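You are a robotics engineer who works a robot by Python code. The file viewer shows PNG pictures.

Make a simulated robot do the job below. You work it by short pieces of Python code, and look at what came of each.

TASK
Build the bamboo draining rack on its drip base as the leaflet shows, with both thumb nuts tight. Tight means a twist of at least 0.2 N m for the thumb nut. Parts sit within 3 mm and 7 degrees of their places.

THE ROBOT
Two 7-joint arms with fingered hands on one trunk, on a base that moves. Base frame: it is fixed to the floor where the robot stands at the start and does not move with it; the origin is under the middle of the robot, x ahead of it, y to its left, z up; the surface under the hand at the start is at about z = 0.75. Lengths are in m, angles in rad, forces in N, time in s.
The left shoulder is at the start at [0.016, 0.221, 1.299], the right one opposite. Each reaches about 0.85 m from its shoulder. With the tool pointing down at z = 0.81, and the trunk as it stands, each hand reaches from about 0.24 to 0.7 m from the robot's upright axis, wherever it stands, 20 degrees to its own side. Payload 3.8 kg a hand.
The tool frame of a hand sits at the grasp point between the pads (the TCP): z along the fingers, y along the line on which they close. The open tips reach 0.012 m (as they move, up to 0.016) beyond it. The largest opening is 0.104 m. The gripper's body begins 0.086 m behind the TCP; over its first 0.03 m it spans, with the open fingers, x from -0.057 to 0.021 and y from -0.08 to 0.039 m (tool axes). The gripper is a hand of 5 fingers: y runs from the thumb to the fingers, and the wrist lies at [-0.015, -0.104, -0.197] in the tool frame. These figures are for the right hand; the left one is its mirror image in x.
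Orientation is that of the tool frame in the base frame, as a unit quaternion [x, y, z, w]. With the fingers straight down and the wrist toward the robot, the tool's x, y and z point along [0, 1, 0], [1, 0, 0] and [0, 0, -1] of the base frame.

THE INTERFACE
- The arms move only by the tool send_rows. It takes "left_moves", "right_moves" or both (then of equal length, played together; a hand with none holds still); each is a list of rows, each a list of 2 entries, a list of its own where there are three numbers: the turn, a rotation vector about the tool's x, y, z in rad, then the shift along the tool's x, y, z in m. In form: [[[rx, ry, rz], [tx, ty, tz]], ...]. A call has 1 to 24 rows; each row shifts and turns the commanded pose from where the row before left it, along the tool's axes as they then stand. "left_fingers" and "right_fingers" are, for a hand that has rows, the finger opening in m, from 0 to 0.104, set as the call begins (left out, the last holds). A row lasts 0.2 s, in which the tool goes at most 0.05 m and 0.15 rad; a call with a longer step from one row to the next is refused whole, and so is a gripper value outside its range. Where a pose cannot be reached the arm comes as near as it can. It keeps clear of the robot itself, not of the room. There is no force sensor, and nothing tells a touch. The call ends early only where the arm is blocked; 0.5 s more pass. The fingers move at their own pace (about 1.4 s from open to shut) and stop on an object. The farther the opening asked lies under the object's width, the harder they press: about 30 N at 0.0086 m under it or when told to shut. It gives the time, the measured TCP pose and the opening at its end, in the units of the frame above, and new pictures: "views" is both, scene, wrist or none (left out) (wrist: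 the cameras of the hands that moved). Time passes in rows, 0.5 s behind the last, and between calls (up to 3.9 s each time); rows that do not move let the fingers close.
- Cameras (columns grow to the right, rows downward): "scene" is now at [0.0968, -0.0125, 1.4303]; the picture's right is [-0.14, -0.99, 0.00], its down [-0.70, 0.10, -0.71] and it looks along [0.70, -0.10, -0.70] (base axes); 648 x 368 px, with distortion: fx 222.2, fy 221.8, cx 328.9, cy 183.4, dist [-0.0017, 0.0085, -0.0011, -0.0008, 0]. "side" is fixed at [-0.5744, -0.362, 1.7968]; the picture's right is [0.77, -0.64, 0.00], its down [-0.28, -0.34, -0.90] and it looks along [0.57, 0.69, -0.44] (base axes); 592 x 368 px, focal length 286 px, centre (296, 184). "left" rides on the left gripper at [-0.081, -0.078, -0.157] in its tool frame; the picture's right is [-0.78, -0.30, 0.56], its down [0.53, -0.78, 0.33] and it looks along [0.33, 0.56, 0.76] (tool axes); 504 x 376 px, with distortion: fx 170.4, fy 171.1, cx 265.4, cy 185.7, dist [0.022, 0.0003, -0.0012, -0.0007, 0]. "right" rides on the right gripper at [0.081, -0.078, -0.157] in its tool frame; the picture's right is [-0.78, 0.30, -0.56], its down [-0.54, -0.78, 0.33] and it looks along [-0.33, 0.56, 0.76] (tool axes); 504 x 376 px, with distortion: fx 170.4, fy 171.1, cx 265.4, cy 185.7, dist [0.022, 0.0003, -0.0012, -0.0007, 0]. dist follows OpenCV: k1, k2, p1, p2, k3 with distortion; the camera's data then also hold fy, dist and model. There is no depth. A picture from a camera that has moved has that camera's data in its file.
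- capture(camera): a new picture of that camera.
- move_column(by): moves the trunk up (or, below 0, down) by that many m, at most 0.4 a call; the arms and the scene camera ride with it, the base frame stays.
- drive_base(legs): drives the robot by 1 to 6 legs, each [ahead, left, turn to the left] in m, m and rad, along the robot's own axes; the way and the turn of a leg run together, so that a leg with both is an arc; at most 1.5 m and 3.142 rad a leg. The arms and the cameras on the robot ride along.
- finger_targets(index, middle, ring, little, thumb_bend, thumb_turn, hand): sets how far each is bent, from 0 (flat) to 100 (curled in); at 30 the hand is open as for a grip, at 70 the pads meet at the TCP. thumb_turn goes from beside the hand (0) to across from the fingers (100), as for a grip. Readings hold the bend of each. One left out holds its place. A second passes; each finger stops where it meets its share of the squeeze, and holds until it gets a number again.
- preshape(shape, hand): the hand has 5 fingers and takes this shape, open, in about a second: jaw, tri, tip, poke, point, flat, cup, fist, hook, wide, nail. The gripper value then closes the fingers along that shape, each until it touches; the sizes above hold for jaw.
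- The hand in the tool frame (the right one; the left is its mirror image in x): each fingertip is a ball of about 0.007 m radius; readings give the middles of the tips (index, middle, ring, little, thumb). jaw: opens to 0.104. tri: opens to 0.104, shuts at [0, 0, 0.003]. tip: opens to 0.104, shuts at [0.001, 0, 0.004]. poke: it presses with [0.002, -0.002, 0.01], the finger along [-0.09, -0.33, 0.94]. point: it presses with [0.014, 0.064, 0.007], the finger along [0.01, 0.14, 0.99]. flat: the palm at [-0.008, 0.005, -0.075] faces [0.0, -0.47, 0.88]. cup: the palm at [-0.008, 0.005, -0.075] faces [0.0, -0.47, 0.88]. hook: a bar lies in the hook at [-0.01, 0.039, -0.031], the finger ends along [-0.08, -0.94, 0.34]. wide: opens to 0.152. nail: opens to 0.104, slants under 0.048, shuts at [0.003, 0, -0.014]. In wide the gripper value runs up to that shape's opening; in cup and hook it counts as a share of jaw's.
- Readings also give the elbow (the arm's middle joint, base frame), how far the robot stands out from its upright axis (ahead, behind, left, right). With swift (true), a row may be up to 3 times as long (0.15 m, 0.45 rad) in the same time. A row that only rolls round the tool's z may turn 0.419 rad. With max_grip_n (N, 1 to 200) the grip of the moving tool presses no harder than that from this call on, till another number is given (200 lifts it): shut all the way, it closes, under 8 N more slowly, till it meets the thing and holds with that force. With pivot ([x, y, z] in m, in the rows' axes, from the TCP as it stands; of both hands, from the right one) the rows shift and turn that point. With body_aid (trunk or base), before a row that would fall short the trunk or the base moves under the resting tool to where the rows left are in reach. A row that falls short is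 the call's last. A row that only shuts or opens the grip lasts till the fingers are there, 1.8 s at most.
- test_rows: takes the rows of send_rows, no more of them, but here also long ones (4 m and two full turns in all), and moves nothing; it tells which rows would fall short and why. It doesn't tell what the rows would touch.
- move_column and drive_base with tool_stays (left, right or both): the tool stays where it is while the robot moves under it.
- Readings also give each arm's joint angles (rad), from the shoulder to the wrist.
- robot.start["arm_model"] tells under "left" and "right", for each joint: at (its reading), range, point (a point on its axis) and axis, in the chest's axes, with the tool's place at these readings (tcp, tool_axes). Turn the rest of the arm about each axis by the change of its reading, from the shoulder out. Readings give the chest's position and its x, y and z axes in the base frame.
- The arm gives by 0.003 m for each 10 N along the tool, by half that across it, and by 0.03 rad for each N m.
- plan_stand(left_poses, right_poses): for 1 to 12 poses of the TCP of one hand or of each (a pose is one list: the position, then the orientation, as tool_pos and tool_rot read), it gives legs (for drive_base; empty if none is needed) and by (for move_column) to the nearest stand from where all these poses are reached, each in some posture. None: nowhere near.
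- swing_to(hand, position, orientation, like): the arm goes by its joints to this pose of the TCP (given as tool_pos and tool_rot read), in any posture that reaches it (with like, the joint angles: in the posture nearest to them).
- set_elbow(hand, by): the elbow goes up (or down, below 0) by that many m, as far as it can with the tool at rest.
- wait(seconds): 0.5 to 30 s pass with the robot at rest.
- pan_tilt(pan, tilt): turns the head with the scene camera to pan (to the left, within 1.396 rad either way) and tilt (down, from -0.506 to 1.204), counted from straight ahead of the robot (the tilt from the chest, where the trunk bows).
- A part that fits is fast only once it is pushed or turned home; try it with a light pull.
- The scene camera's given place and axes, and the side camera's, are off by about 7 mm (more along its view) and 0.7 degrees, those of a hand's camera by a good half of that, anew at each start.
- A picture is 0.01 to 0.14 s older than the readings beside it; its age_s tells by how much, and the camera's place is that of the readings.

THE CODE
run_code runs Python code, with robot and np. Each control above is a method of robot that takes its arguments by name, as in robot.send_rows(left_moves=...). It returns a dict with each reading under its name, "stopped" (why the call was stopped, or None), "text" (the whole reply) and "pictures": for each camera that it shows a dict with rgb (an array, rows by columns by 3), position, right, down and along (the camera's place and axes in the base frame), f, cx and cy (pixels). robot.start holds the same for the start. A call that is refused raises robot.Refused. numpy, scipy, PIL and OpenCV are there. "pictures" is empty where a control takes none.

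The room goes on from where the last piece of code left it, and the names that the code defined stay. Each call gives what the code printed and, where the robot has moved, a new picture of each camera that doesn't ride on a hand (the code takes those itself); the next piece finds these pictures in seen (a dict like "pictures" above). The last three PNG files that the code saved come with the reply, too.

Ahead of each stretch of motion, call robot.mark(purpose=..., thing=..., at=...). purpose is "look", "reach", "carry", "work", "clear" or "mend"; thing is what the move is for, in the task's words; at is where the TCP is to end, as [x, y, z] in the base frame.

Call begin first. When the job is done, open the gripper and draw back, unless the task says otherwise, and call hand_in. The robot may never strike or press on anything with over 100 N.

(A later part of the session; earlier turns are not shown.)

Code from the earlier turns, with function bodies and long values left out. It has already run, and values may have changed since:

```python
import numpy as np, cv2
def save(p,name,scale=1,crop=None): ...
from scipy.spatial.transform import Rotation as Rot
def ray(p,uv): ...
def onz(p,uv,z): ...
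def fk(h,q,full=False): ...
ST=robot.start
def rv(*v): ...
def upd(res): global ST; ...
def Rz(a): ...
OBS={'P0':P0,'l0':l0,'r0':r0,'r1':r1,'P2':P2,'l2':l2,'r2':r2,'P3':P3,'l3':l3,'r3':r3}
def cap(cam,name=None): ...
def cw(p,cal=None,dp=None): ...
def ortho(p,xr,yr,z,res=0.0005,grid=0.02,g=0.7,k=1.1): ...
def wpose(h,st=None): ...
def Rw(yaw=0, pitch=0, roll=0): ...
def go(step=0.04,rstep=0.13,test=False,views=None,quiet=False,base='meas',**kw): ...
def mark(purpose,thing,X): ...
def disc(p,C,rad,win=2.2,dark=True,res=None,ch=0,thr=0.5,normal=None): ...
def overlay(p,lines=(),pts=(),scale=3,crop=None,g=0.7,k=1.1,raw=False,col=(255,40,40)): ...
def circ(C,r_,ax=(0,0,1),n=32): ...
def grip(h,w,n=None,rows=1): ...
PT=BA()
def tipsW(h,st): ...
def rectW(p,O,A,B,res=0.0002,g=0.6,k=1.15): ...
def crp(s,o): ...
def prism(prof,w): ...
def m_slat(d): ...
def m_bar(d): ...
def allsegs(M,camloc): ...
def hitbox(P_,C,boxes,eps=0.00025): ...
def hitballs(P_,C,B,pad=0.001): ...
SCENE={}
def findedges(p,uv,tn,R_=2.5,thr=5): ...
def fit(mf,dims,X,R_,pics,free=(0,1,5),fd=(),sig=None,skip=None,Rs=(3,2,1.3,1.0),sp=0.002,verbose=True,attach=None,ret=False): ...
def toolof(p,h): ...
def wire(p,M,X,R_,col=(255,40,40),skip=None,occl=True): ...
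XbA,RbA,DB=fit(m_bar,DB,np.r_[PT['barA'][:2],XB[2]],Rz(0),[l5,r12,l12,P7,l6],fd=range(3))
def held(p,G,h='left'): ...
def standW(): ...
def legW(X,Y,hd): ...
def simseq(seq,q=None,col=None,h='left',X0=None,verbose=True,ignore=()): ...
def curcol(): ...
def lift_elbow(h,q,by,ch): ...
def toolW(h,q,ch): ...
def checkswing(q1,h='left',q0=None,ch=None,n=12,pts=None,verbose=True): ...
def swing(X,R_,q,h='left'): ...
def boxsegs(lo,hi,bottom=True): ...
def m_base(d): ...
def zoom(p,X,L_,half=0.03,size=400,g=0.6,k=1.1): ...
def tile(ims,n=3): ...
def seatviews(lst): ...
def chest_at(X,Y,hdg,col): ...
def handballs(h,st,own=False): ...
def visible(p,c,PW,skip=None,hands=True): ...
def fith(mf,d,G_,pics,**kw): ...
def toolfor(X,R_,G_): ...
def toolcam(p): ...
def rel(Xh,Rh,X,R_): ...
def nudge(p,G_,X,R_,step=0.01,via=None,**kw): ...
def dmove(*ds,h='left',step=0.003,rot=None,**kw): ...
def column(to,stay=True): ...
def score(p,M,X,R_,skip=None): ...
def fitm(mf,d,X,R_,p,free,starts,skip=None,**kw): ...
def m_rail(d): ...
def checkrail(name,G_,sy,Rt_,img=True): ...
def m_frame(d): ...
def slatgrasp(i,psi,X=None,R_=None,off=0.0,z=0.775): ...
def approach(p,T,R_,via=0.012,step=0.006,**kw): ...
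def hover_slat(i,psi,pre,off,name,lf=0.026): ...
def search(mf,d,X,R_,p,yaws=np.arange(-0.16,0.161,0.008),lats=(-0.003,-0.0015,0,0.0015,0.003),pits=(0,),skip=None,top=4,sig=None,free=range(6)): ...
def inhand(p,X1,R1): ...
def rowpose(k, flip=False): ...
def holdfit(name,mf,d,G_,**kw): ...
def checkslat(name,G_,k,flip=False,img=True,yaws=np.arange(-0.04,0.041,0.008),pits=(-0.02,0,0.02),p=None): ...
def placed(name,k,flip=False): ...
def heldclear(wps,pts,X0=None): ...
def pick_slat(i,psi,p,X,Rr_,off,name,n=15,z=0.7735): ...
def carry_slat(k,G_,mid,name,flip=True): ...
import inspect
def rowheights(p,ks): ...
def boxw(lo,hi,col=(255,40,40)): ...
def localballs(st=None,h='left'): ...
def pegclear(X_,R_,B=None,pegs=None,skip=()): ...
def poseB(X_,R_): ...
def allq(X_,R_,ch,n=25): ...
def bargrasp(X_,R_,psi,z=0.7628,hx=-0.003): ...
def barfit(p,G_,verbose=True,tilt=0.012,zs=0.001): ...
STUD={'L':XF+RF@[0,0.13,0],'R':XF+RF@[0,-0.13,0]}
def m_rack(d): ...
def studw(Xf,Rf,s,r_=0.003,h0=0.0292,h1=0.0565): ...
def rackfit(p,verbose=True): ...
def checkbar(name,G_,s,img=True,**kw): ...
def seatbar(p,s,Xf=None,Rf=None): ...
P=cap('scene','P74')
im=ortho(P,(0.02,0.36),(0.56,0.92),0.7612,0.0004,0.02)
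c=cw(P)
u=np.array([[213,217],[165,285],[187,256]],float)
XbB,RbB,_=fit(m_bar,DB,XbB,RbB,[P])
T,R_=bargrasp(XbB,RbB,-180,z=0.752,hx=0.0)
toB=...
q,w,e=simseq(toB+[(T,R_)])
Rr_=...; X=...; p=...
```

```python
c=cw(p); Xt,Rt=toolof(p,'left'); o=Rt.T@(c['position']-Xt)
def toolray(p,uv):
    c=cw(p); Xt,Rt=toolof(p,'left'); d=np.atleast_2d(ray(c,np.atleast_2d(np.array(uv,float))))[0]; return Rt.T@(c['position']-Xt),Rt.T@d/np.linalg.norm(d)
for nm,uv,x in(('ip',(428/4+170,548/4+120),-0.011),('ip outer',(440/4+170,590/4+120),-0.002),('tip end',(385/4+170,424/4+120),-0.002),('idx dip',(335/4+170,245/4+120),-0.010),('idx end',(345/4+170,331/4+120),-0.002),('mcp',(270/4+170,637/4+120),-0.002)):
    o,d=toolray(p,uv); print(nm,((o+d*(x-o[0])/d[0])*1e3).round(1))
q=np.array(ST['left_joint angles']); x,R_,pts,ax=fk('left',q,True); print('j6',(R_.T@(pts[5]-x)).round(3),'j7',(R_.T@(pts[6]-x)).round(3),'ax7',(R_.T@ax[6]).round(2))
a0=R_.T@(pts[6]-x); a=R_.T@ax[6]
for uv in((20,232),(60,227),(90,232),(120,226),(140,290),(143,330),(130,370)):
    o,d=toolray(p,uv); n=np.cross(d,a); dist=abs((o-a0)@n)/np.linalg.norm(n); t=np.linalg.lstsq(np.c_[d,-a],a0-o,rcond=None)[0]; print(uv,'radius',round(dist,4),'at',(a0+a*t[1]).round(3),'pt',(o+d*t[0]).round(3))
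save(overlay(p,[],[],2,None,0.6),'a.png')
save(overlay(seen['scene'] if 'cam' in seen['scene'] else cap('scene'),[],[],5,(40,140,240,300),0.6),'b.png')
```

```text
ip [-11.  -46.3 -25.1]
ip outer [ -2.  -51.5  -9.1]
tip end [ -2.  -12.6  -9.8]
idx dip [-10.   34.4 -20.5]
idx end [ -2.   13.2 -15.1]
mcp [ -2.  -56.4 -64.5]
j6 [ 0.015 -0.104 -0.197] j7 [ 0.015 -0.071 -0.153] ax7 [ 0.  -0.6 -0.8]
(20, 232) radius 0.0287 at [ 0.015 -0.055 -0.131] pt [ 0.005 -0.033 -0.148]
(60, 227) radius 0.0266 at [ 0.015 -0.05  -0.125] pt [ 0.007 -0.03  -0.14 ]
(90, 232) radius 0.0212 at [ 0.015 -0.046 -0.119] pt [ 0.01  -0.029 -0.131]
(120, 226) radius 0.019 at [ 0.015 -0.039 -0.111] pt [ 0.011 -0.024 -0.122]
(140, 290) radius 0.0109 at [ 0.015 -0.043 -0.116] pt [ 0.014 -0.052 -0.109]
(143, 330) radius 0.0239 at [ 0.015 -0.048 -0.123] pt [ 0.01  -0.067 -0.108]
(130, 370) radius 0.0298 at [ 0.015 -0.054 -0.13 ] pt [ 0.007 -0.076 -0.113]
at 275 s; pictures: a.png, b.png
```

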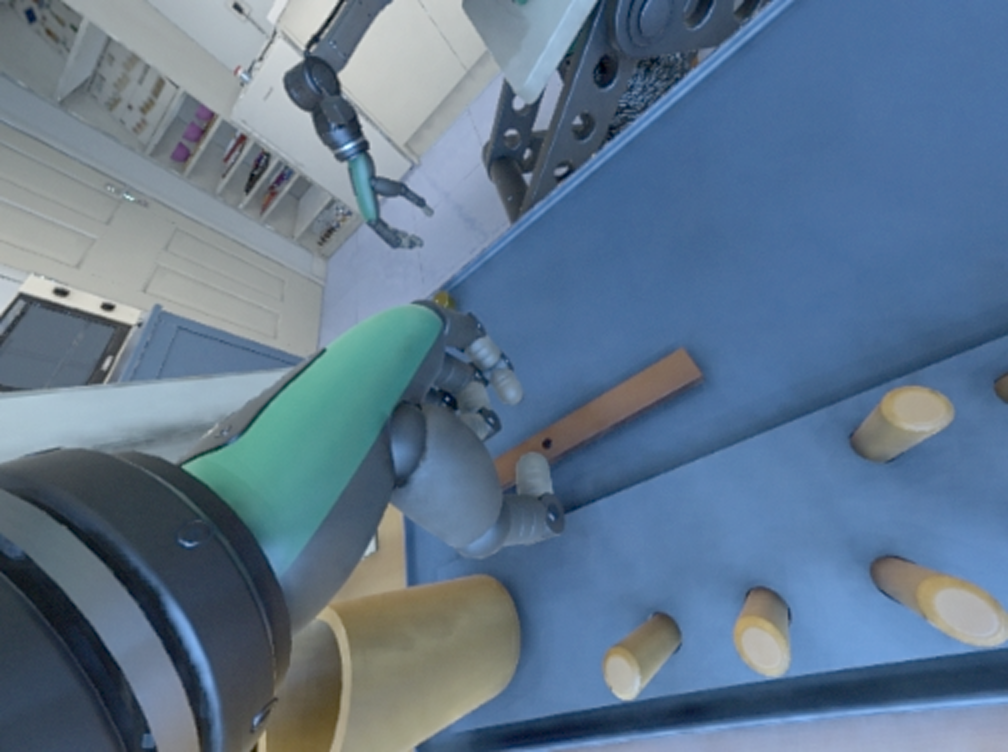

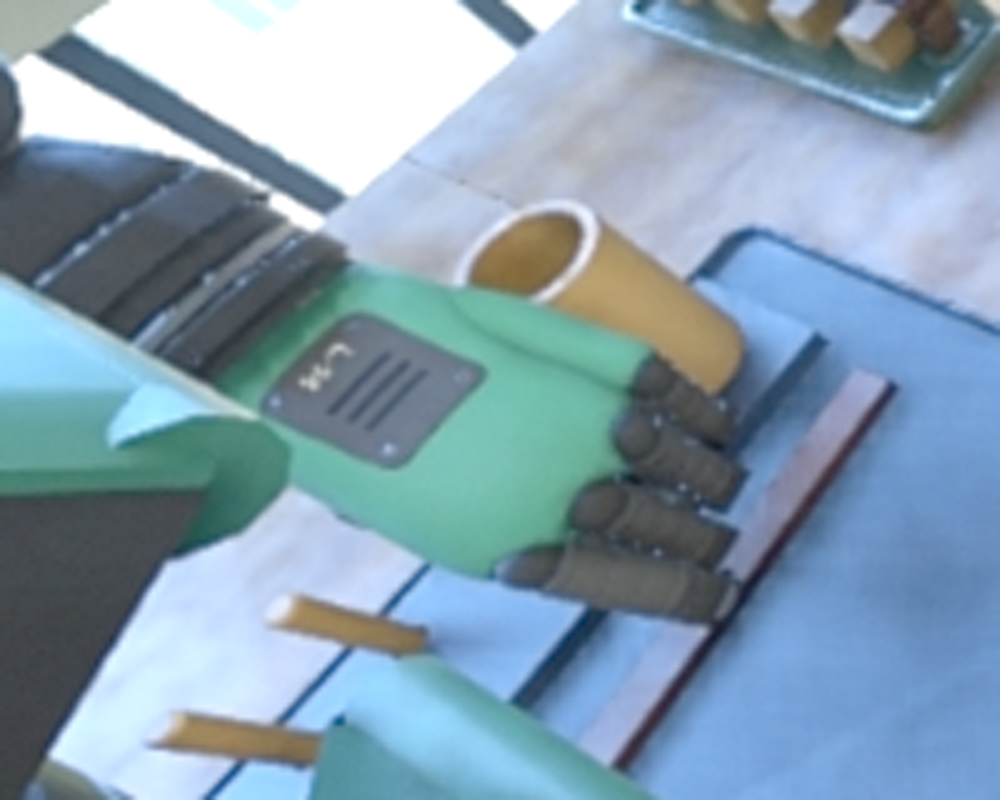

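```python
Tg,Rg=bargrasp(X,Rr_,-180,z=0.7515,hx=-0.002); Tg=Tg+[-0.003,0,0]
approach(p,Tg,Rg,via=0.012,step=0.005)
p2=cap('left','l76'); X2,R2,_=fit(m_bar,DB,X,Rr_,[p2],free=(0,1,2,5)); print('bar in tool',inhand(p2,X2,R2)[0],(np.array(ST['left_fingertips'])*1e3).round(1).tolist())
save(overlay(p2,wire(p2,m_bar(DB),X2,R2),[],4,(130,120,430,376),0.6),'a.png')
```

```text
approach [ -5.4  -7.1 -32.5] [ 0. -1. -4.]
left at [0.2117 0.7201 0.7539] err mm [1.2 1.4 0.2] rot mrad [-0.  1. -4.] grip 0.0307 elbow [0.265 0.998 1.099] q [ 1.54  2.42 -1.8   2.34  2.12 -1.23 -1.9 ]
fit d [ 1.8 -0.2  0.4  0.   0.   1.2] dims [184.3  18.2   7.8] sd [0.3 0.1 0.6 1.8] n/med [(172, 0.1)]
bar in tool [-0.0013 -0.0025 -0.0012] [[-2.3, 22.2, -14.0], [9.6, -3.9, -48.3], [25.1, -6.6, -54.5], [35.9, -8.5, -61.9], [-1.7, -22.8, -14.3]]
at 276 s; pictures: scene, side, a.png
```

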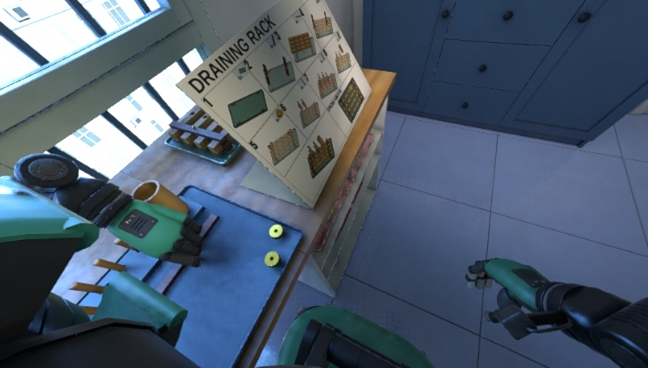

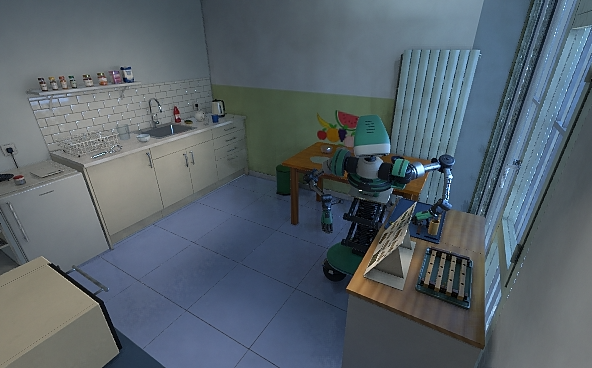

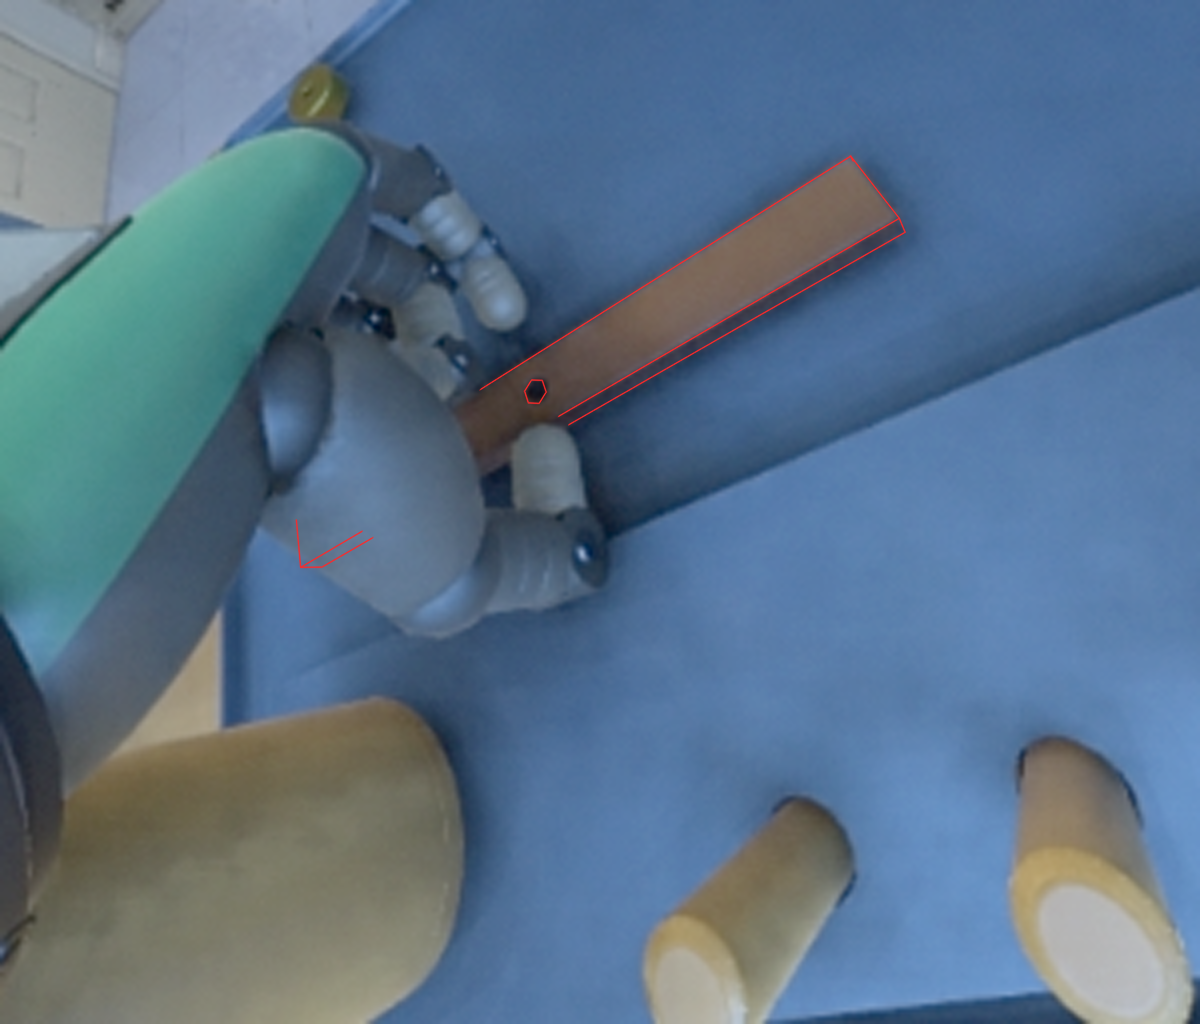

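```python
dmove((-0.006,0,-0.002),(-0.012,0,-0.0015),(0.004,0,-0.0035),step=0.004)
p2=cap('left','l77'); X2,R2=search(m_bar,DB,X2+[-0.013,0,0],R2,p2,lats=(-0.004,-0.002,0,0.002,0.004),free=(0,1,2,5),sig=[.003,.003,.002,.01,.01,.05]); G0=inhand(p2,X2,R2); print('bar in tool',G0[0],Rot.from_matrix(G0[1]).as_euler('zyx',degrees=True),(np.array(ST['left_fingertips'])*1e3).round(1).tolist())
save(overlay(p2,wire(p2,m_bar(DB),X2,R2),[],4,(130,120,430,376),0.6),'a.png')
```

```text
left at [0.1969 0.7217 0.7471] err mm [0.4 3.  0.4] rot mrad [0. 0. 0.] grip 0.0301 elbow [0.264 0.999 1.098] q [ 1.55  2.42 -1.85  2.37  2.08 -1.2  -1.87]
search [0.016, 0.0, 0.002] scores [16.5, 16.5, 16.5, 16.4]
bar in tool [-0.0001 -0.0014 -0.0076] [-178.7936   -0.0764 -179.9876] [[-2.3, 22.2, -14.0], [9.6, -3.9, -48.3], [25.1, -6.6, -54.5], [35.9, -8.5, -61.9], [-1.7, -22.8, -14.3]]
at 278 s; pictures: scene, side, a.png
```

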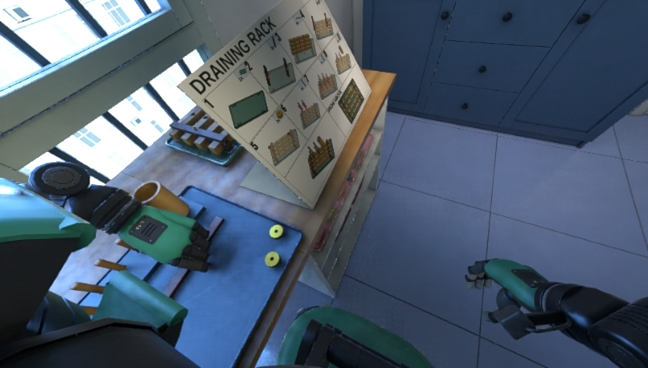

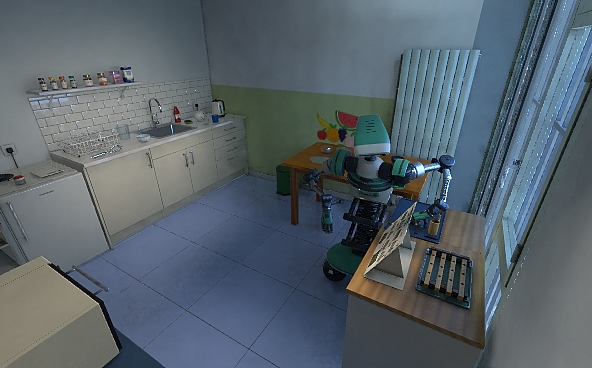

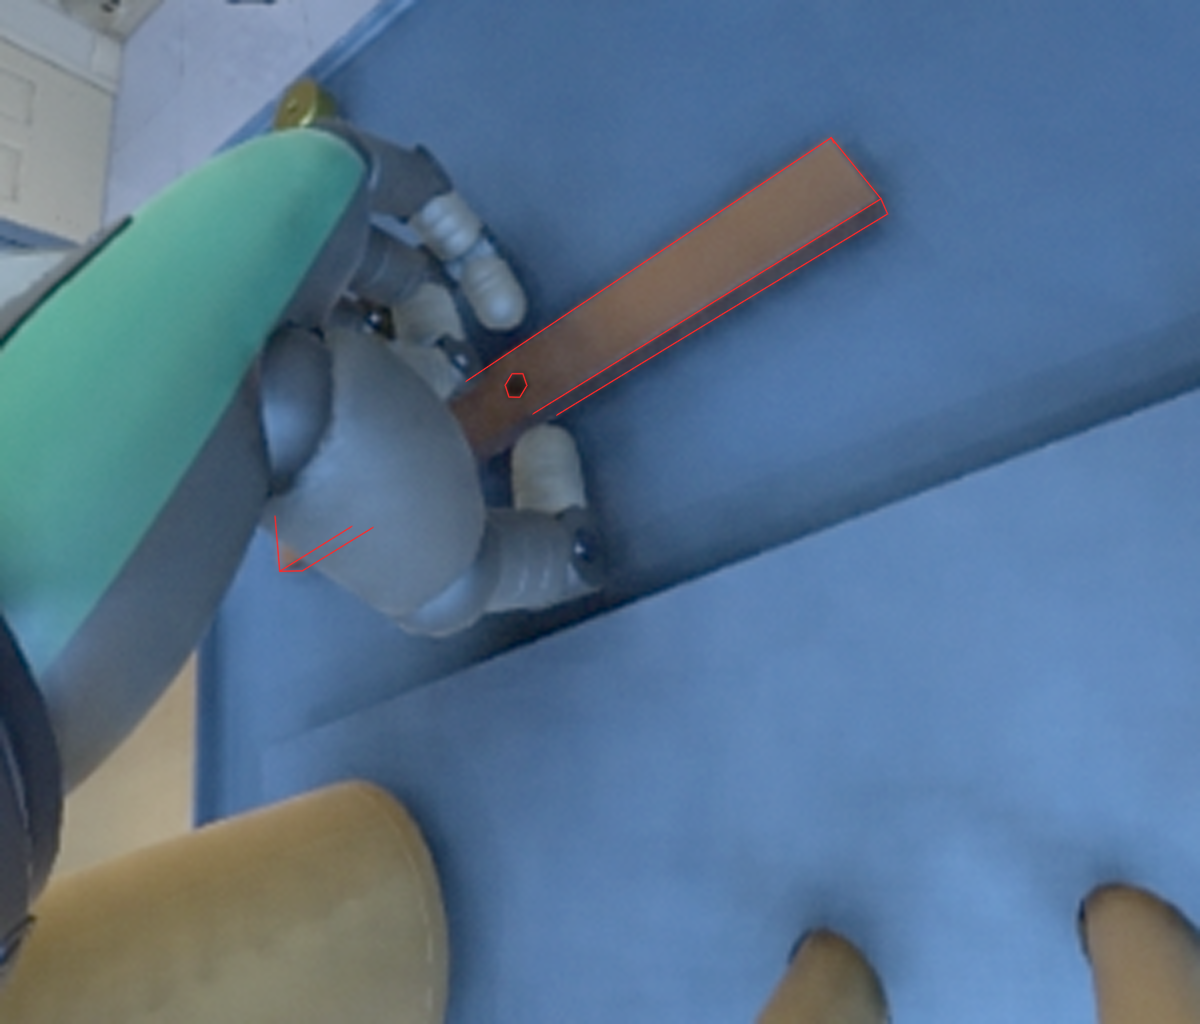

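```python
dmove((0.001,-0.0015,-0.0015),step=0.003); print((np.array(ST['left_fingertips'])*1e3).round(1).tolist())
grip('left',0.0,5)
pa=cap('left','l78a')
mark('carry','clamp bar',(0.398,0.204,0.79))
dmove((0,0,0.016),step=0.008); print((np.array(ST['left_fingertips'])*1e3).round(1).tolist())
p3=cap('left','l78'); GB=barfit(p3,(np.array([-0.002,0,-0.009]),G0[1]),tilt=0.03,zs=0.002)
save(np.vstack([overlay(pa,[],[],4,(180,130,420,280),0.6),overlay(p3,wire(p3,m_bar(DB),*held(p3,GB),skip='held'),[],4,(180,130,420,280),0.6)]),'a.png')
```

```text
left at [0.1979 0.7197 0.7467] err mm [0.4 2.6 1.5] rot mrad [0. 0. 0.] grip 0.0298 elbow [0.267 0.997 1.097] q [ 1.55  2.41 -1.85  2.37  2.08 -1.2  -1.86]
[[-2.3, 22.2, -14.0], [9.6, -3.9, -48.3], [25.1, -6.6, -54.5], [35.9, -8.5, -61.9], [-3.1, -22.9, -15.3]]
left grip 0.0192 bend [73.0, 93.0, 95.0, 96.0, 50.0, 100.0] tips [[-3.1, 13.9, -14.0], [8.4, -5.0, -47.5], [25.1, -6.6, -54.5], [35.9, -8.5, -61.9], [-2.1, -17.9, -14.4]]
left at [0.1983 0.72   0.7589] err mm [ 0.8  2.9 -2.3] rot mrad [0. 0. 0.] grip 0.0131 elbow [0.261 1.001 1.1  ] q [ 1.55  2.44 -1.8   2.39  2.11 -1.23 -1.86]
[[-3.1, 13.4, -12.7], [8.1, -3.7, -54.4], [25.5, -7.1, -60.5], [36.4, -6.8, -65.4], [-3.8, -16.1, -15.2]]
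search [0.008, 0.0, 0.0] scores [17.0, 17.0, 17.0, 17.0]
bar in hand [ -2.7  -2.  -10.6] change [-63. -26. -12.] tilt [ 25. -64.] hole resid (array([0.4, 2.5, 0. ]), np.float32(0.85))
at 281 s; pictures: scene, side, a.png
```

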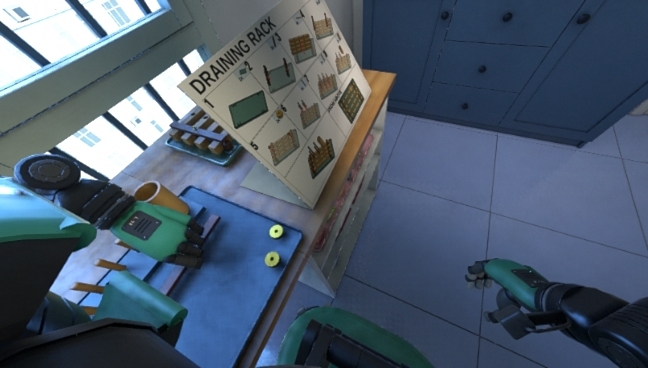

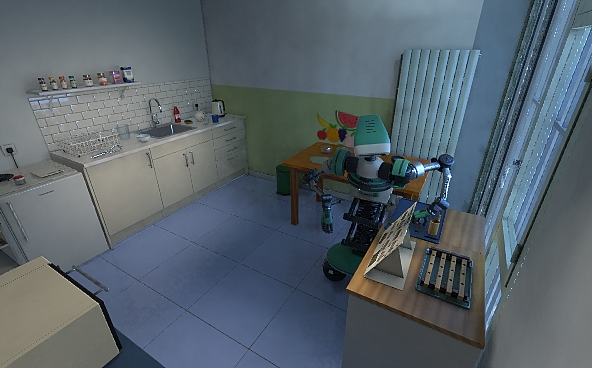

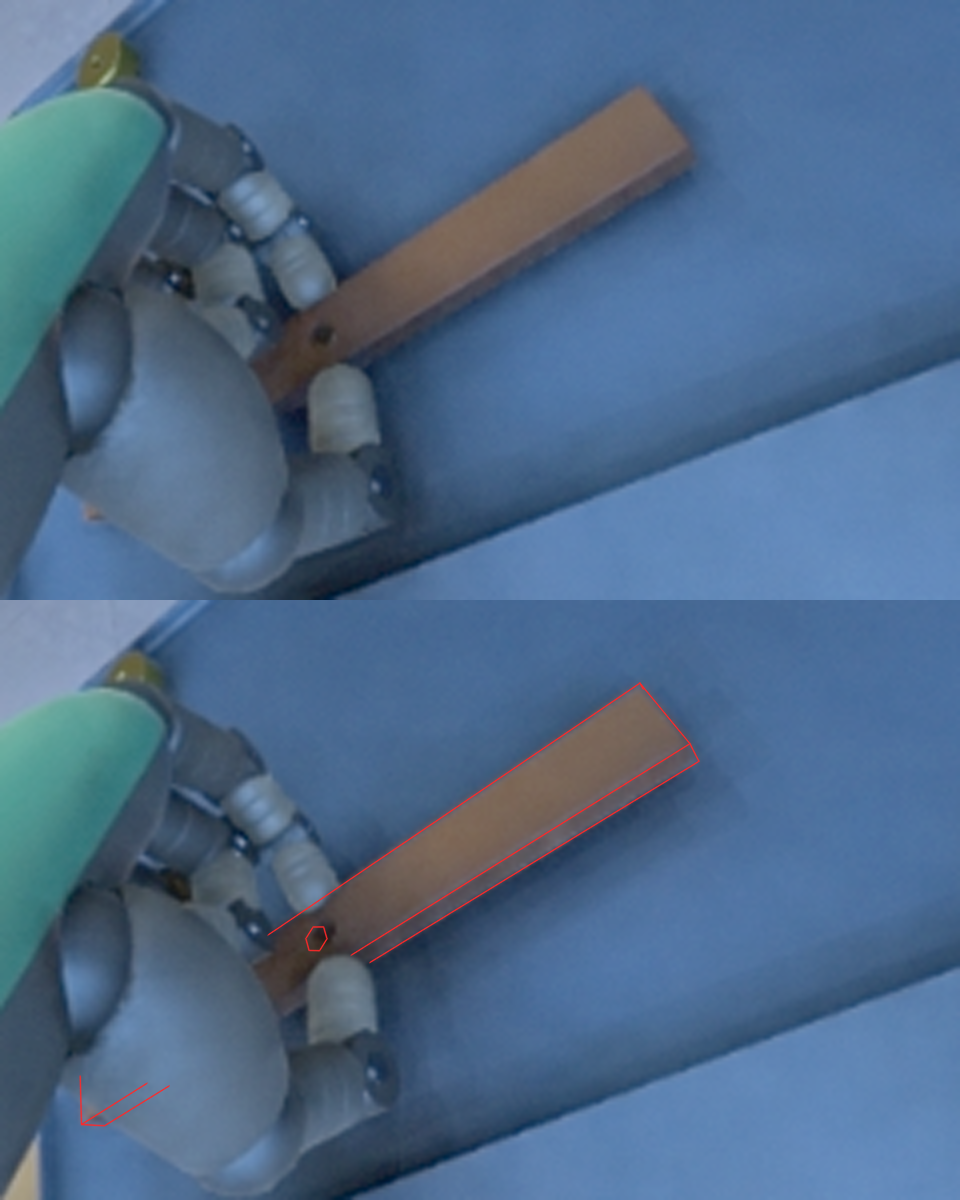

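```python
src=inspect.getsource(fit).replace('def fit(','def fitp(').replace('ret=False):','ret=False,pts=()):').replace("return o if raw else np.concatenate(o+[(v-x_0[idx])/sig[idx]])",
 "ex=[(projf(cs[0],[ps(y,pics[0])[0]+ps(y,pics[0])[1]@np.array(a)])[0]-u_)*w_ for a,u_,w_ in pts]\n            return o if raw else np.concatenate(o+[np.tile(e_/3,9) for e_ in ex]+[(v-x_0[idx])/sig[idx]])")
exec(src)
def barfit(p,G_,verbose=True,tilt=0.05,zs=0.002,hole=True):
    X_,R_=held(p,G_); p.pop('occ',None); pts=[]
    d=disc(p,X_+R_@[0,0,DB[2]],0.0034,win=3.0,ch=0) if hole else None
    if d is not None and np.linalg.norm(d[1])<0.006: X_=X_+d[1]; pts=[((0,0,DB[2]),d[0],10.)]
    X1,R1=search(m_bar,DB,X_,R_,p,yaws=np.arange(-0.08,0.081,0.008),lats=(0,),pits=(-0.03,0,0.03),skip='held',sig=[.0002,.0002,.0002,.01,.01,.03],free=(3,4,5))
    X1,R1,_=fitp(m_bar,DB,X1,R1,[p],free=range(6),skip='held',sig=[.002,.002,zs,tilt,tilt,.03],pts=pts,verbose=verbose)
    d=disc(p,X1+R1@[0,0,DB[2]],0.0034,win=2.6,ch=0)
    G2=inhand(p,X1,R1); p['occ']=[(m_bar(DB),X1,R1)]
    if verbose: print('bar in hand',(G2[0]*1e3).round(1),'change',(Rot.from_matrix(G_[1].T@G2[1]).as_rotvec()*1e3).round(0),'tilt',(R1[2,:2]*1e3).round(0),'hole resid',None if d is None else ((d[1]*1e3).round(1),round(d[2],2)))
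    return G2
for n in('l77','l78a','l78'):
    print(n); GB=barfit(OBS[n],(np.array([-0.003,-0.001,-0.0085]),G0[1]))
Xh,Rh=held(p3,GB)
save(np.vstack([np.hstack([zoom(p3,Xh+Rh@[x,0,0.004],L,0.025,400) for x in(-0.09,0,0.085)]) for L in(wire(p3,m_bar(DB),Xh,Rh,skip='held'),[])]),'a.png')
```

```text
l77
search [-0.0, 0.0, 0.0] scores [15.9, 15.9, 15.9, 15.8]
fit d [-0.6 -0.6 -1.1 -0.8 11.8  0.5] dims [184.3  18.2   7.8] sd [ 0.2  0.1  0.2  6.1 11.4  3. ] n/med [(174, 0.12)]
bar in hand [-0.1 -1.5 -7.4] change [ -3. -18.  -7.] tilt [18. -3.] hole resid (array([0.1, 0.1, 0. ]), np.float32(0.82))
l78a
search [-0.0, 0.0, 0.0] scores [16.9, 16.9, 16.9, 16.9]
fit d [-0.1 -0.1 -0.2  0.3 -3.   0. ] dims [184.3  18.2   7.8] sd [ 0.2  0.1  0.2  6.6 11.5  3.4] n/med [(170, 0.16)]
bar in hand [-3.1 -0.4 -8.3] change [ -7. -17. -11.] tilt [15. -6.] hole resid (array([0. , 0.1, 0. ]), np.float32(0.75))
l78
search [0.024, 0.03, 0.0] scores [15.6, 15.6, 15.6, 15.6]
fit d [-0.4 -0.7 -0.9 -1.3  4.9  2. ] dims [184.3  18.2   7.8] sd [ 0.2  0.1  0.4  7.1 13.2  4. ] n/med [(163, 0.24)]
bar in hand [-3.2 -0.4 -7.6] change [-39. -17.  -4.] tilt [ 15. -40.] hole resid (array([0.2, 0.3, 0. ]), np.float32(0.87))
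at 281 s; pictures: a.png
```

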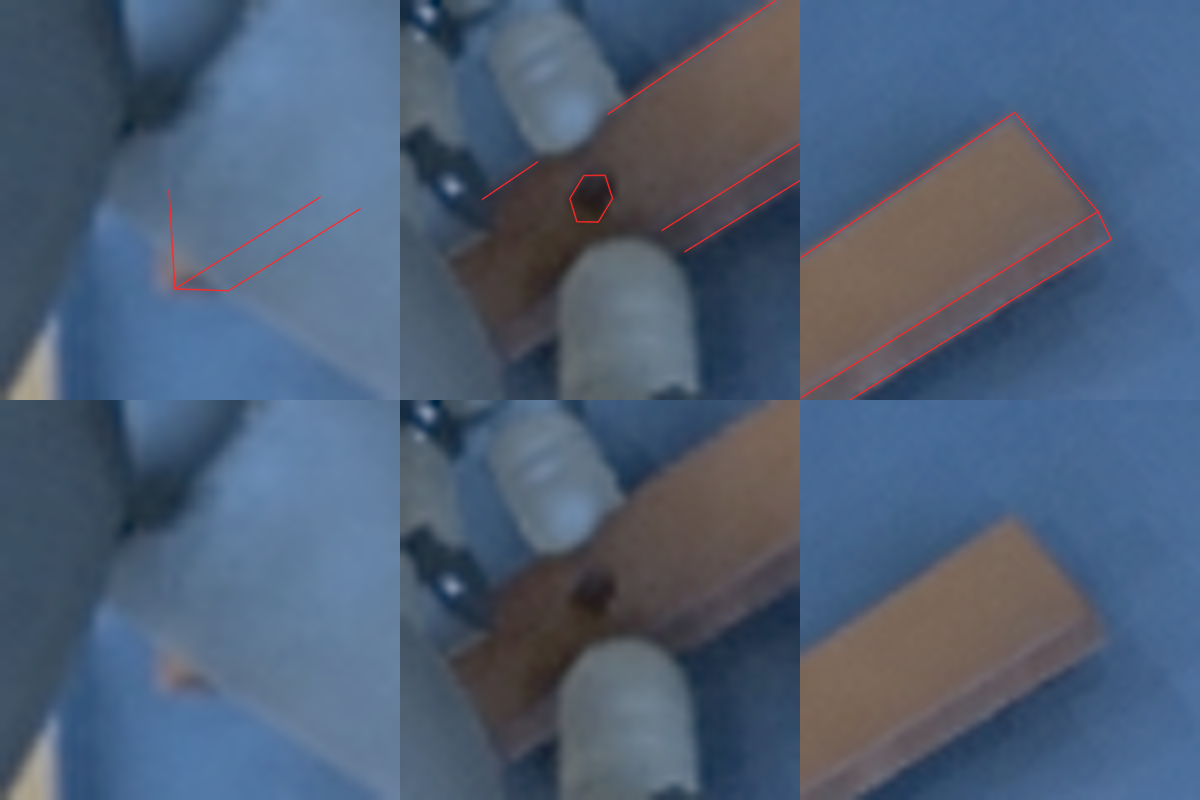

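```python
X0,R0_=wpose('left')
BRP=GB[0]+np.array([[x,y,z] for x in np.linspace(-.092,.092,9) for y in(-.009,.009) for z in(-0.008,0.008)])@GB[1].T
Tr=Rw(-91.5,pitch=0.0,roll=-2.3); Tx=np.r_[STUD['R'][:2],0.838]-Tr@GB[0]
w1=[(X0+[0,0,0.03],R0_,0.015),((0.21,0.71,0.865),Rw(-177),0.025),((0.28,0.655,0.888),Rw(-168),0.03),((0.375,0.53,0.865),Rw(-128),0.035),((0.395,0.40,0.845),Rw(-94),0.035)]
w2=[(Tx+[0,0.03,0.005],Tr,0.035),(Tx,Tr,0.02)]
q,w,e=simseq(w1+w2+[(Tx-[0,0,0.043],Tr)]); hc=heldclear(w1[1:]+w2,BRP,w1[0][:2]); print(hc)
assert e<0.003 and hc[0]>0.015 and go(test=True,left=w1+w2+[(Tx-[0,0,0.043],Tr)])
go(left=w1[:4])
assert ST['left_grip_width']>0.008
go(left=w1[4:]+w2)
assert ST['left_grip_width']>0.008
p,GB,Xt_,Rt_=checkbar('l79',GB,-1)
```

```text
[0.198 0.72  0.789] err 0.0000 clear 0.028 wrist-cup q [ 1.56  2.5  -1.7   2.42  2.17 -1.31 -1.83] elbow [0.25  1.011 1.105]
  [0.21  0.71  0.865] err 0.0000 clear 0.060 wrist-cup q [ 1.59  2.53 -1.43  2.4   2.35 -1.5  -1.73] elbow [0.241 1.018 1.108]
  [0.28  0.655 0.888] err 0.0000 clear 0.105 palm-leaflet q [ 1.55  2.33 -1.34  2.09  2.4  -1.52 -1.63] elbow [0.282 0.974 1.106]
  [0.375 0.53  0.865] err 0.0000 clear 0.080 wrist-handle q [ 1.44  2.06 -1.32  1.74  2.32 -1.12 -1.15] elbow [0.322 0.904 1.099]
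  [0.395 0.4   0.845] err 0.0000 clear 0.089 wrist-window q [ 1.22  1.77 -1.08  1.61  1.85 -0.82 -0.29] elbow [0.343 0.822 1.079]
  [0.401 0.233 0.835] err 0.0002 clear 0.069 elbow-cup q [ 1.45  1.09 -0.94  0.88  1.48 -1.02 -0.36] elbow [0.3   0.652 1.005]
  [0.401 0.203 0.83 ] err 0.0001 clear 0.039 elbow-leaflet q [ 1.56  0.91 -0.94  0.59  1.45 -1.03 -0.49] elbow [0.268 0.608 1.01 ]
  [0.401 0.203 0.787] err 0.0001 clear 0.037 elbow-leaflet q [ 1.49  0.88 -0.93  0.54  1.48 -0.95 -0.55] elbow [0.262 0.605 0.995]
(0.01, 'cup')
Traceback (most recent call last):
  File "code135", line 7, in <module>
    assert e<0.003 and hc[0]>0.015 and go(test=True,left=w1+w2+[(Tx-[0,0,0.043],Tr)])
           ^^^^^^^^^^^^^^^^^^^^^^^^^^^^^^^^^^^^^^^^^^^^^^^^^^^^^^^^^^^^^^^^^^^^^^^^^^
AssertionError
at 281 s; pictures: none, as the robot has not moved
```

```python
w1=[(X0+[0,0,0.03],R0_,0.015),((0.205,0.71,0.868),Rw(-177),0.025),((0.28,0.655,0.893),Rw(-168),0.03),((0.375,0.53,0.885),Rw(-128),0.035),((0.395,0.40,0.85),Rw(-94),0.035)]
q,w,e=simseq(w1+w2+[(Tx-[0,0,0.043],Tr)],verbose=False); hc=heldclear(w1[1:]+w2,BRP,w1[0][:2]); print(w,e,hc)
assert e<0.003 and hc[0]>0.015 and go(test=True,left=w1+w2+[(Tx-[0,0,0.043],Tr)])
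go(left=w1[:4])
assert ST['left_grip_width']>0.008
go(left=w1[4:]+w2)
assert ST['left_grip_width']>0.008
p,GB,Xt_,Rt_=checkbar('l79',GB,-1)
```

```text
(np.float64(0.027986506621575695), 'wrist-cup') 0.00019598305004240365 (0.02, 'cup')
TEST 30 rows: ['every row is in reach']
left at [0.3754 0.5294 0.8886] err mm [ 0.4 -0.6  3.6] rot mrad [-3.  3.  5.] grip 0.0131 elbow [0.323 0.906 1.104] q [ 1.43  2.06 -1.25  1.72  2.33 -1.17 -1.12]
left at [0.4011 0.2028 0.8287] err mm [ 0.1 -0.6 -1.7] rot mrad [ 3. -6. -7.] grip 0.0128 elbow [0.268 0.605 1.01 ] q [ 1.54  0.89 -0.9   0.57  1.41 -1.03 -0.52]
search [-0.008, 0.03, 0.0] scores [12.5, 12.3, 12.3, 12.2]
fit d [  0.1   0.    0.3 -17.  -29.8  16.3] dims [184.3  18.2   7.8] sd [ 0.1  0.2  0.2 17.3  7.2  4.5] n/med [(163, 0.2)]
bar in hand [-2.9 -0.6 -8. ] change [ 10.  32. -12.] tilt [-20.  10.] hole resid (array([-0.1,  0.1,  0. ]), np.float32(1.1))
fit d [ 0.1 -0.1 -0.2  0.5 -1.7  0.2] dims [0.] sd [0.1 0.1 0.2 2.2 1.6 0.6] n/med [(938, 0.24)]
bar off seat mm [ 1.2  0.3 41. ] rot [-11. -18. -21.]
at 287 s; pictures: scene, side, a.png
```

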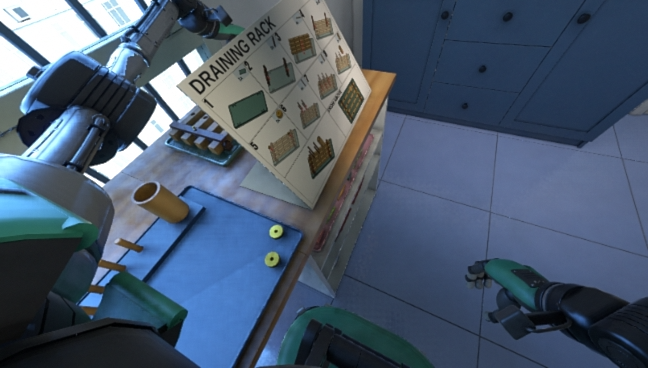

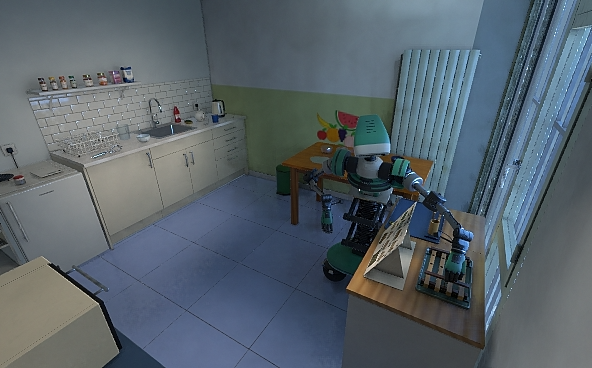

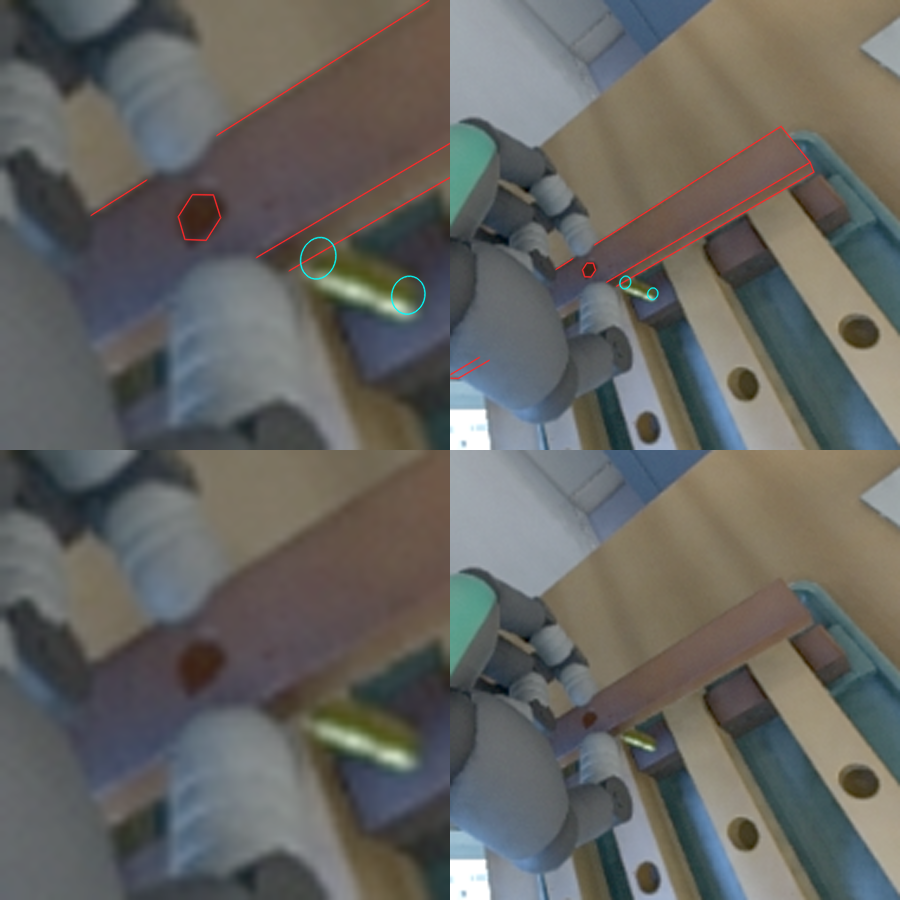

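```python
Xh,Rh=held(p,GB); Rg=rv(-0.005,-0.008,0.003)@Rt_
nudge(p,GB,Xt_+[0.0003,0,0.0245],Rg,0.006)
p,GB,Xt_,Rt_=checkbar('l80',GB,-1,zs=0.0007,tilt=0.02)
```

```text
nudge [ -0.9  -0.1 -16.5] [ 6. 10. 24.]
left at [0.4002 0.2023 0.8114] err mm [ 0.  -0.4 -0.8] rot mrad [-1.  3.  4.] grip 0.0128 elbow [0.262 0.605 1.004] q [ 1.51  0.88 -0.89  0.56  1.41 -1.   -0.5 ]
search [-0.0, 0.0, 0.0] scores [12.9, 12.9, 12.9, 12.8]
fit d [ 0.  -0.1 -0.1 -7.7 -3.1  1.1] dims [184.3  18.2   7.8] sd [ 0.1  0.2  0.3 14.4  7.9  4.5] n/med [(166, 0.25)]
bar in hand [-2.9 -0.6 -7.9] change [ -8. -16. -11.] tilt [10. -3.] hole resid (array([-0.1,  0.2,  0. ]), np.float32(1.08))
fit d [ 0.1 -0.1 -0.1  0.4 -3.3  0. ] dims [0.] sd [0.1 0.1 0.2 2.4 1.7 0.7] n/med [(795, 0.25)]
bar off seat mm [ 1.8  0.9 24.1] rot [ 3. 13. -5.]
at 288 s; pictures: scene, side, a.png
```

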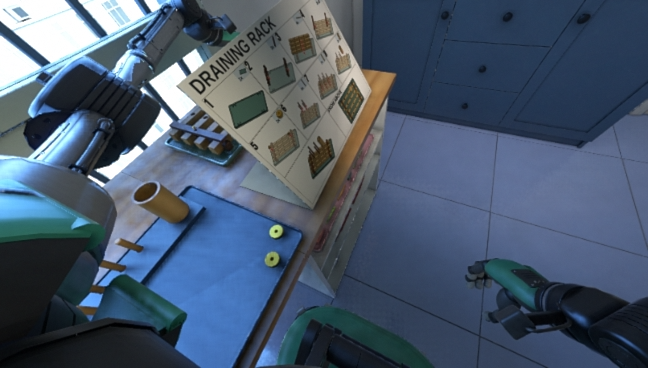

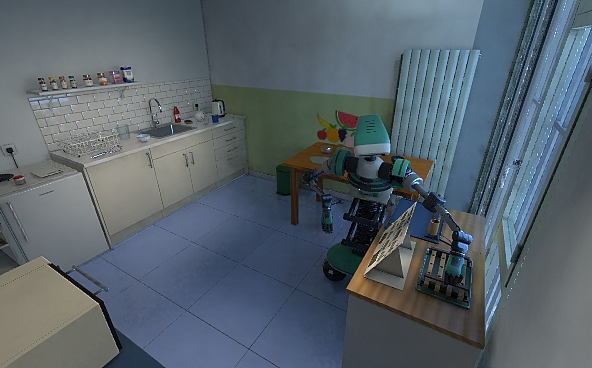

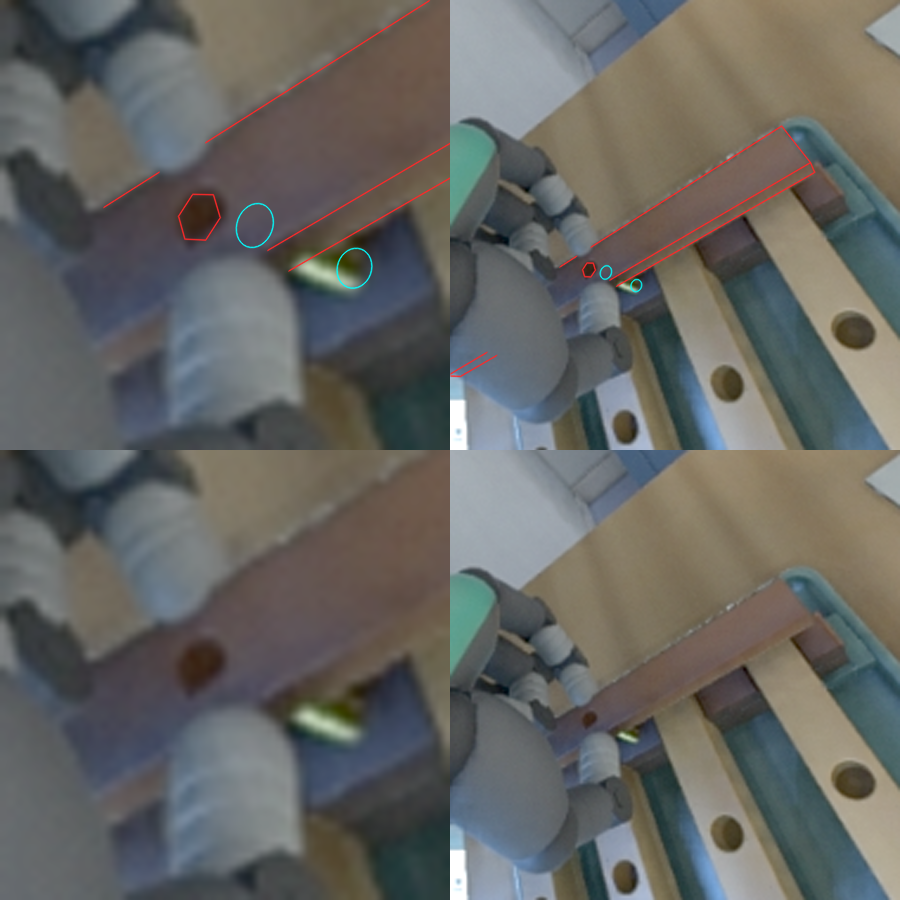

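```python
dmove((-0.0015,-0.0009,-0.002),step=0.003)
p,GB,Xt_,Rt_=checkbar('l81',GB,-1,zs=0.0007,tilt=0.02,img=False)
```

```text
left at [0.3991 0.2015 0.8098] err mm [ 0.4 -0.3 -0.4] rot mrad [-1. -3. -1.] grip 0.0128 elbow [0.262 0.605 1.004] q [ 1.51  0.88 -0.89  0.56  1.41 -1.   -0.5 ]
search [0.016, 0.03, 0.0] scores [12.4, 12.4, 12.4, 12.4]
fit d [-0.2  0.2  0.3  2.4  0.8 -1.2] dims [184.3  18.2   7.8] sd [ 0.2  0.2  0.3 13.8  8.1  4.5] n/med [(156, 0.34)]
bar in hand [-3.2 -0.8 -8.2] change [ -6. -16.  -8.] tilt [ 23. -11.] hole resid (array([-0.1,  0.1,  0. ]), np.float32(1.01))
fit d [-0.  -0.   0.2  5.4 -0.5  0.7] dims [0.] sd [0.1 0.1 0.2 2.4 1.6 0.7] n/med [(788, 0.23)]
bar off seat mm [ 0.3  0.4 22.7] rot [  6.  23. -14.]
at 289 s; pictures: scene, side
```

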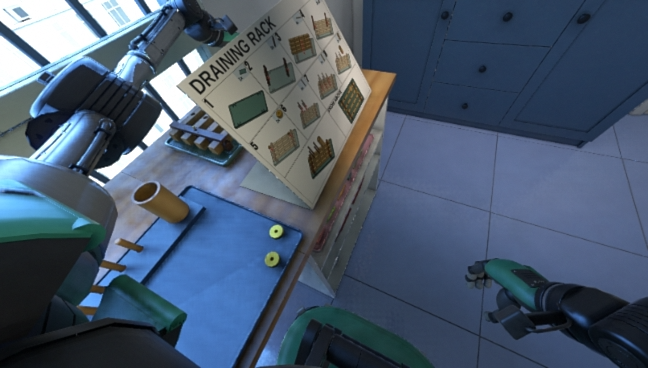

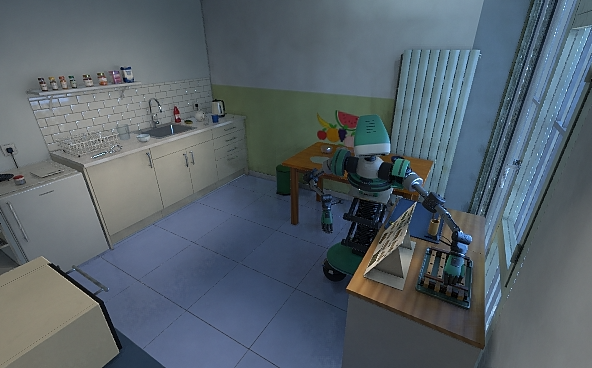

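```python
dmove((0,-0.0003,-0.0058),step=0.002)
p,GB,Xt_,Rt_=checkbar('l82',GB,-1,zs=0.001,tilt=0.02)
```

```text
left at [0.3994 0.2021 0.803 ] err mm [ 0.7  0.7 -1.4] rot mrad [0. 0. 0.] grip 0.0127 elbow [0.262 0.602 1.002] q [ 1.5   0.87 -0.89  0.55  1.42 -0.99 -0.51]
search [0.008, 0.03, 0.0] scores [13.0, 12.9, 12.8, 12.7]
fit d [ 0.3 -0.1 -0.3  4.9  2.3 -0.7] dims [184.3  18.2   7.8] sd [ 0.2  0.2  0.3 14.   7.4  3.8] n/med [(160, 0.29)]
bar in hand [-3.1 -0.8 -7.9] change [-10.   7.  -4.] tilt [ 14. -18.] hole resid (array([-0.1,  0. ,  0. ]), np.float32(1.03))
fit d [ 0.1 -0.2  0.1  4.7 -5.3  1. ] dims [0.] sd [0.1 0.1 0.2 2.4 1.8 0.7] n/med [(801, 0.29)]
bar off seat mm [ 0.1  0.3 16.6] rot [ 13.  19. -18.]
at 290 s; pictures: scene, side, a.png
```

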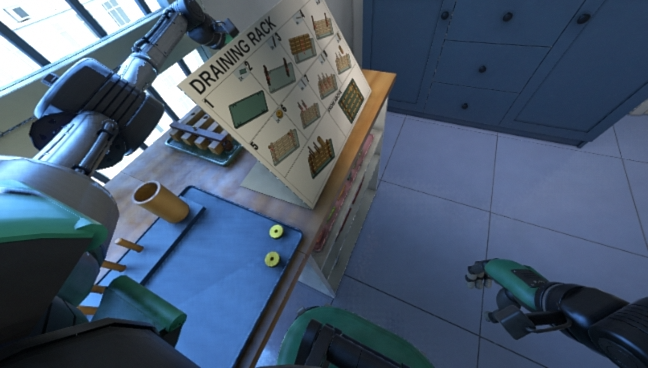

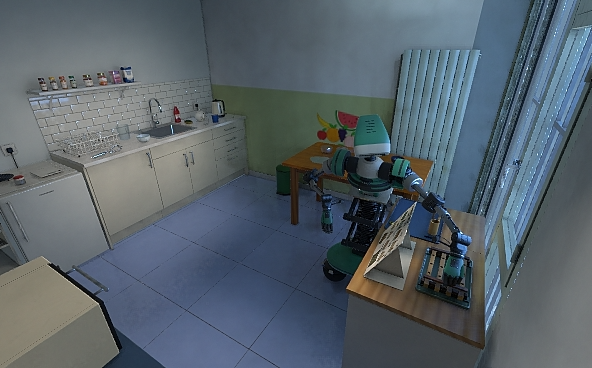

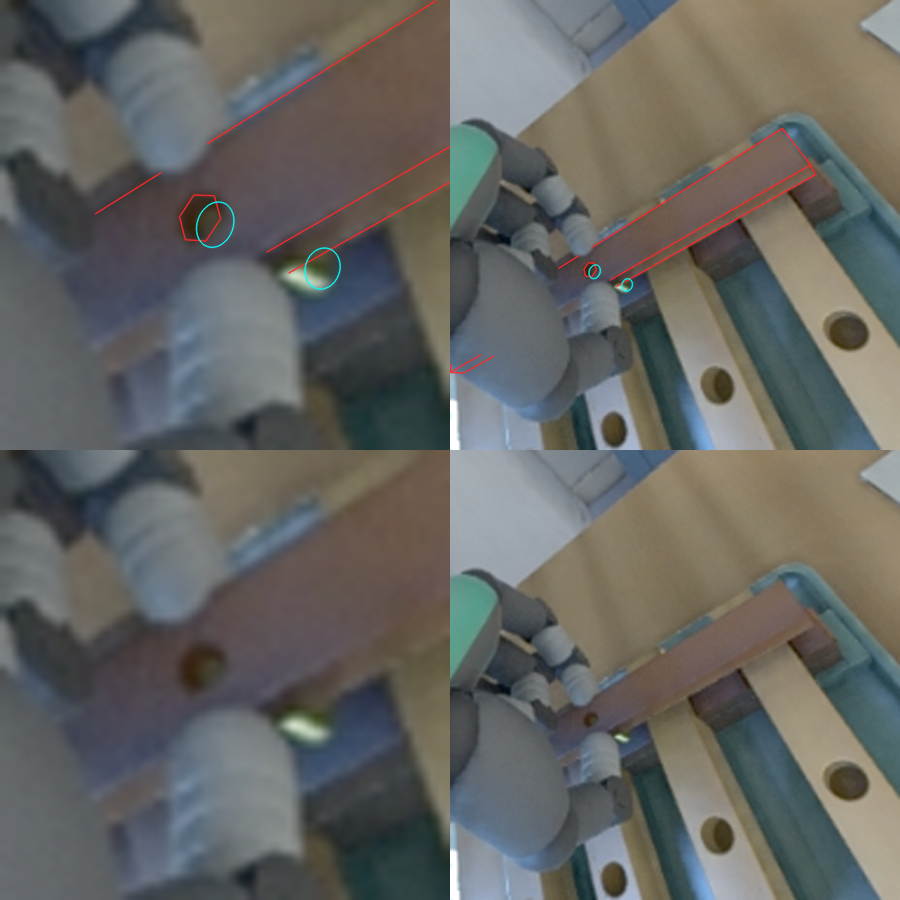

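```python
dmove((0,0,-0.017,0,0,0.028),step=0.004)
p=cap('left','l83'); X1,R1=seatbar(p,-1)
save(overlay(p,wire(p,m_bar(DB),X1,R1),[],4,(180,110,440,300),0.6),'a.png')
```

```text
left at [0.3986 0.2014 0.7894] err mm [-0. -0.  2.] rot mrad [-1.  2. -1.] grip 0.0128 elbow [0.259 0.605 0.994] q [ 1.47  0.87 -0.88  0.55  1.41 -0.95 -0.48]
search [0.03, 0.0, 0.0] scores [16.6, 16.3, 16.1, 16.0]
bar -1 off seat mm [0.4 0.1 2.2] rot [ 2. 20.  4.]
at 291 s; pictures: scene, side, a.png
```

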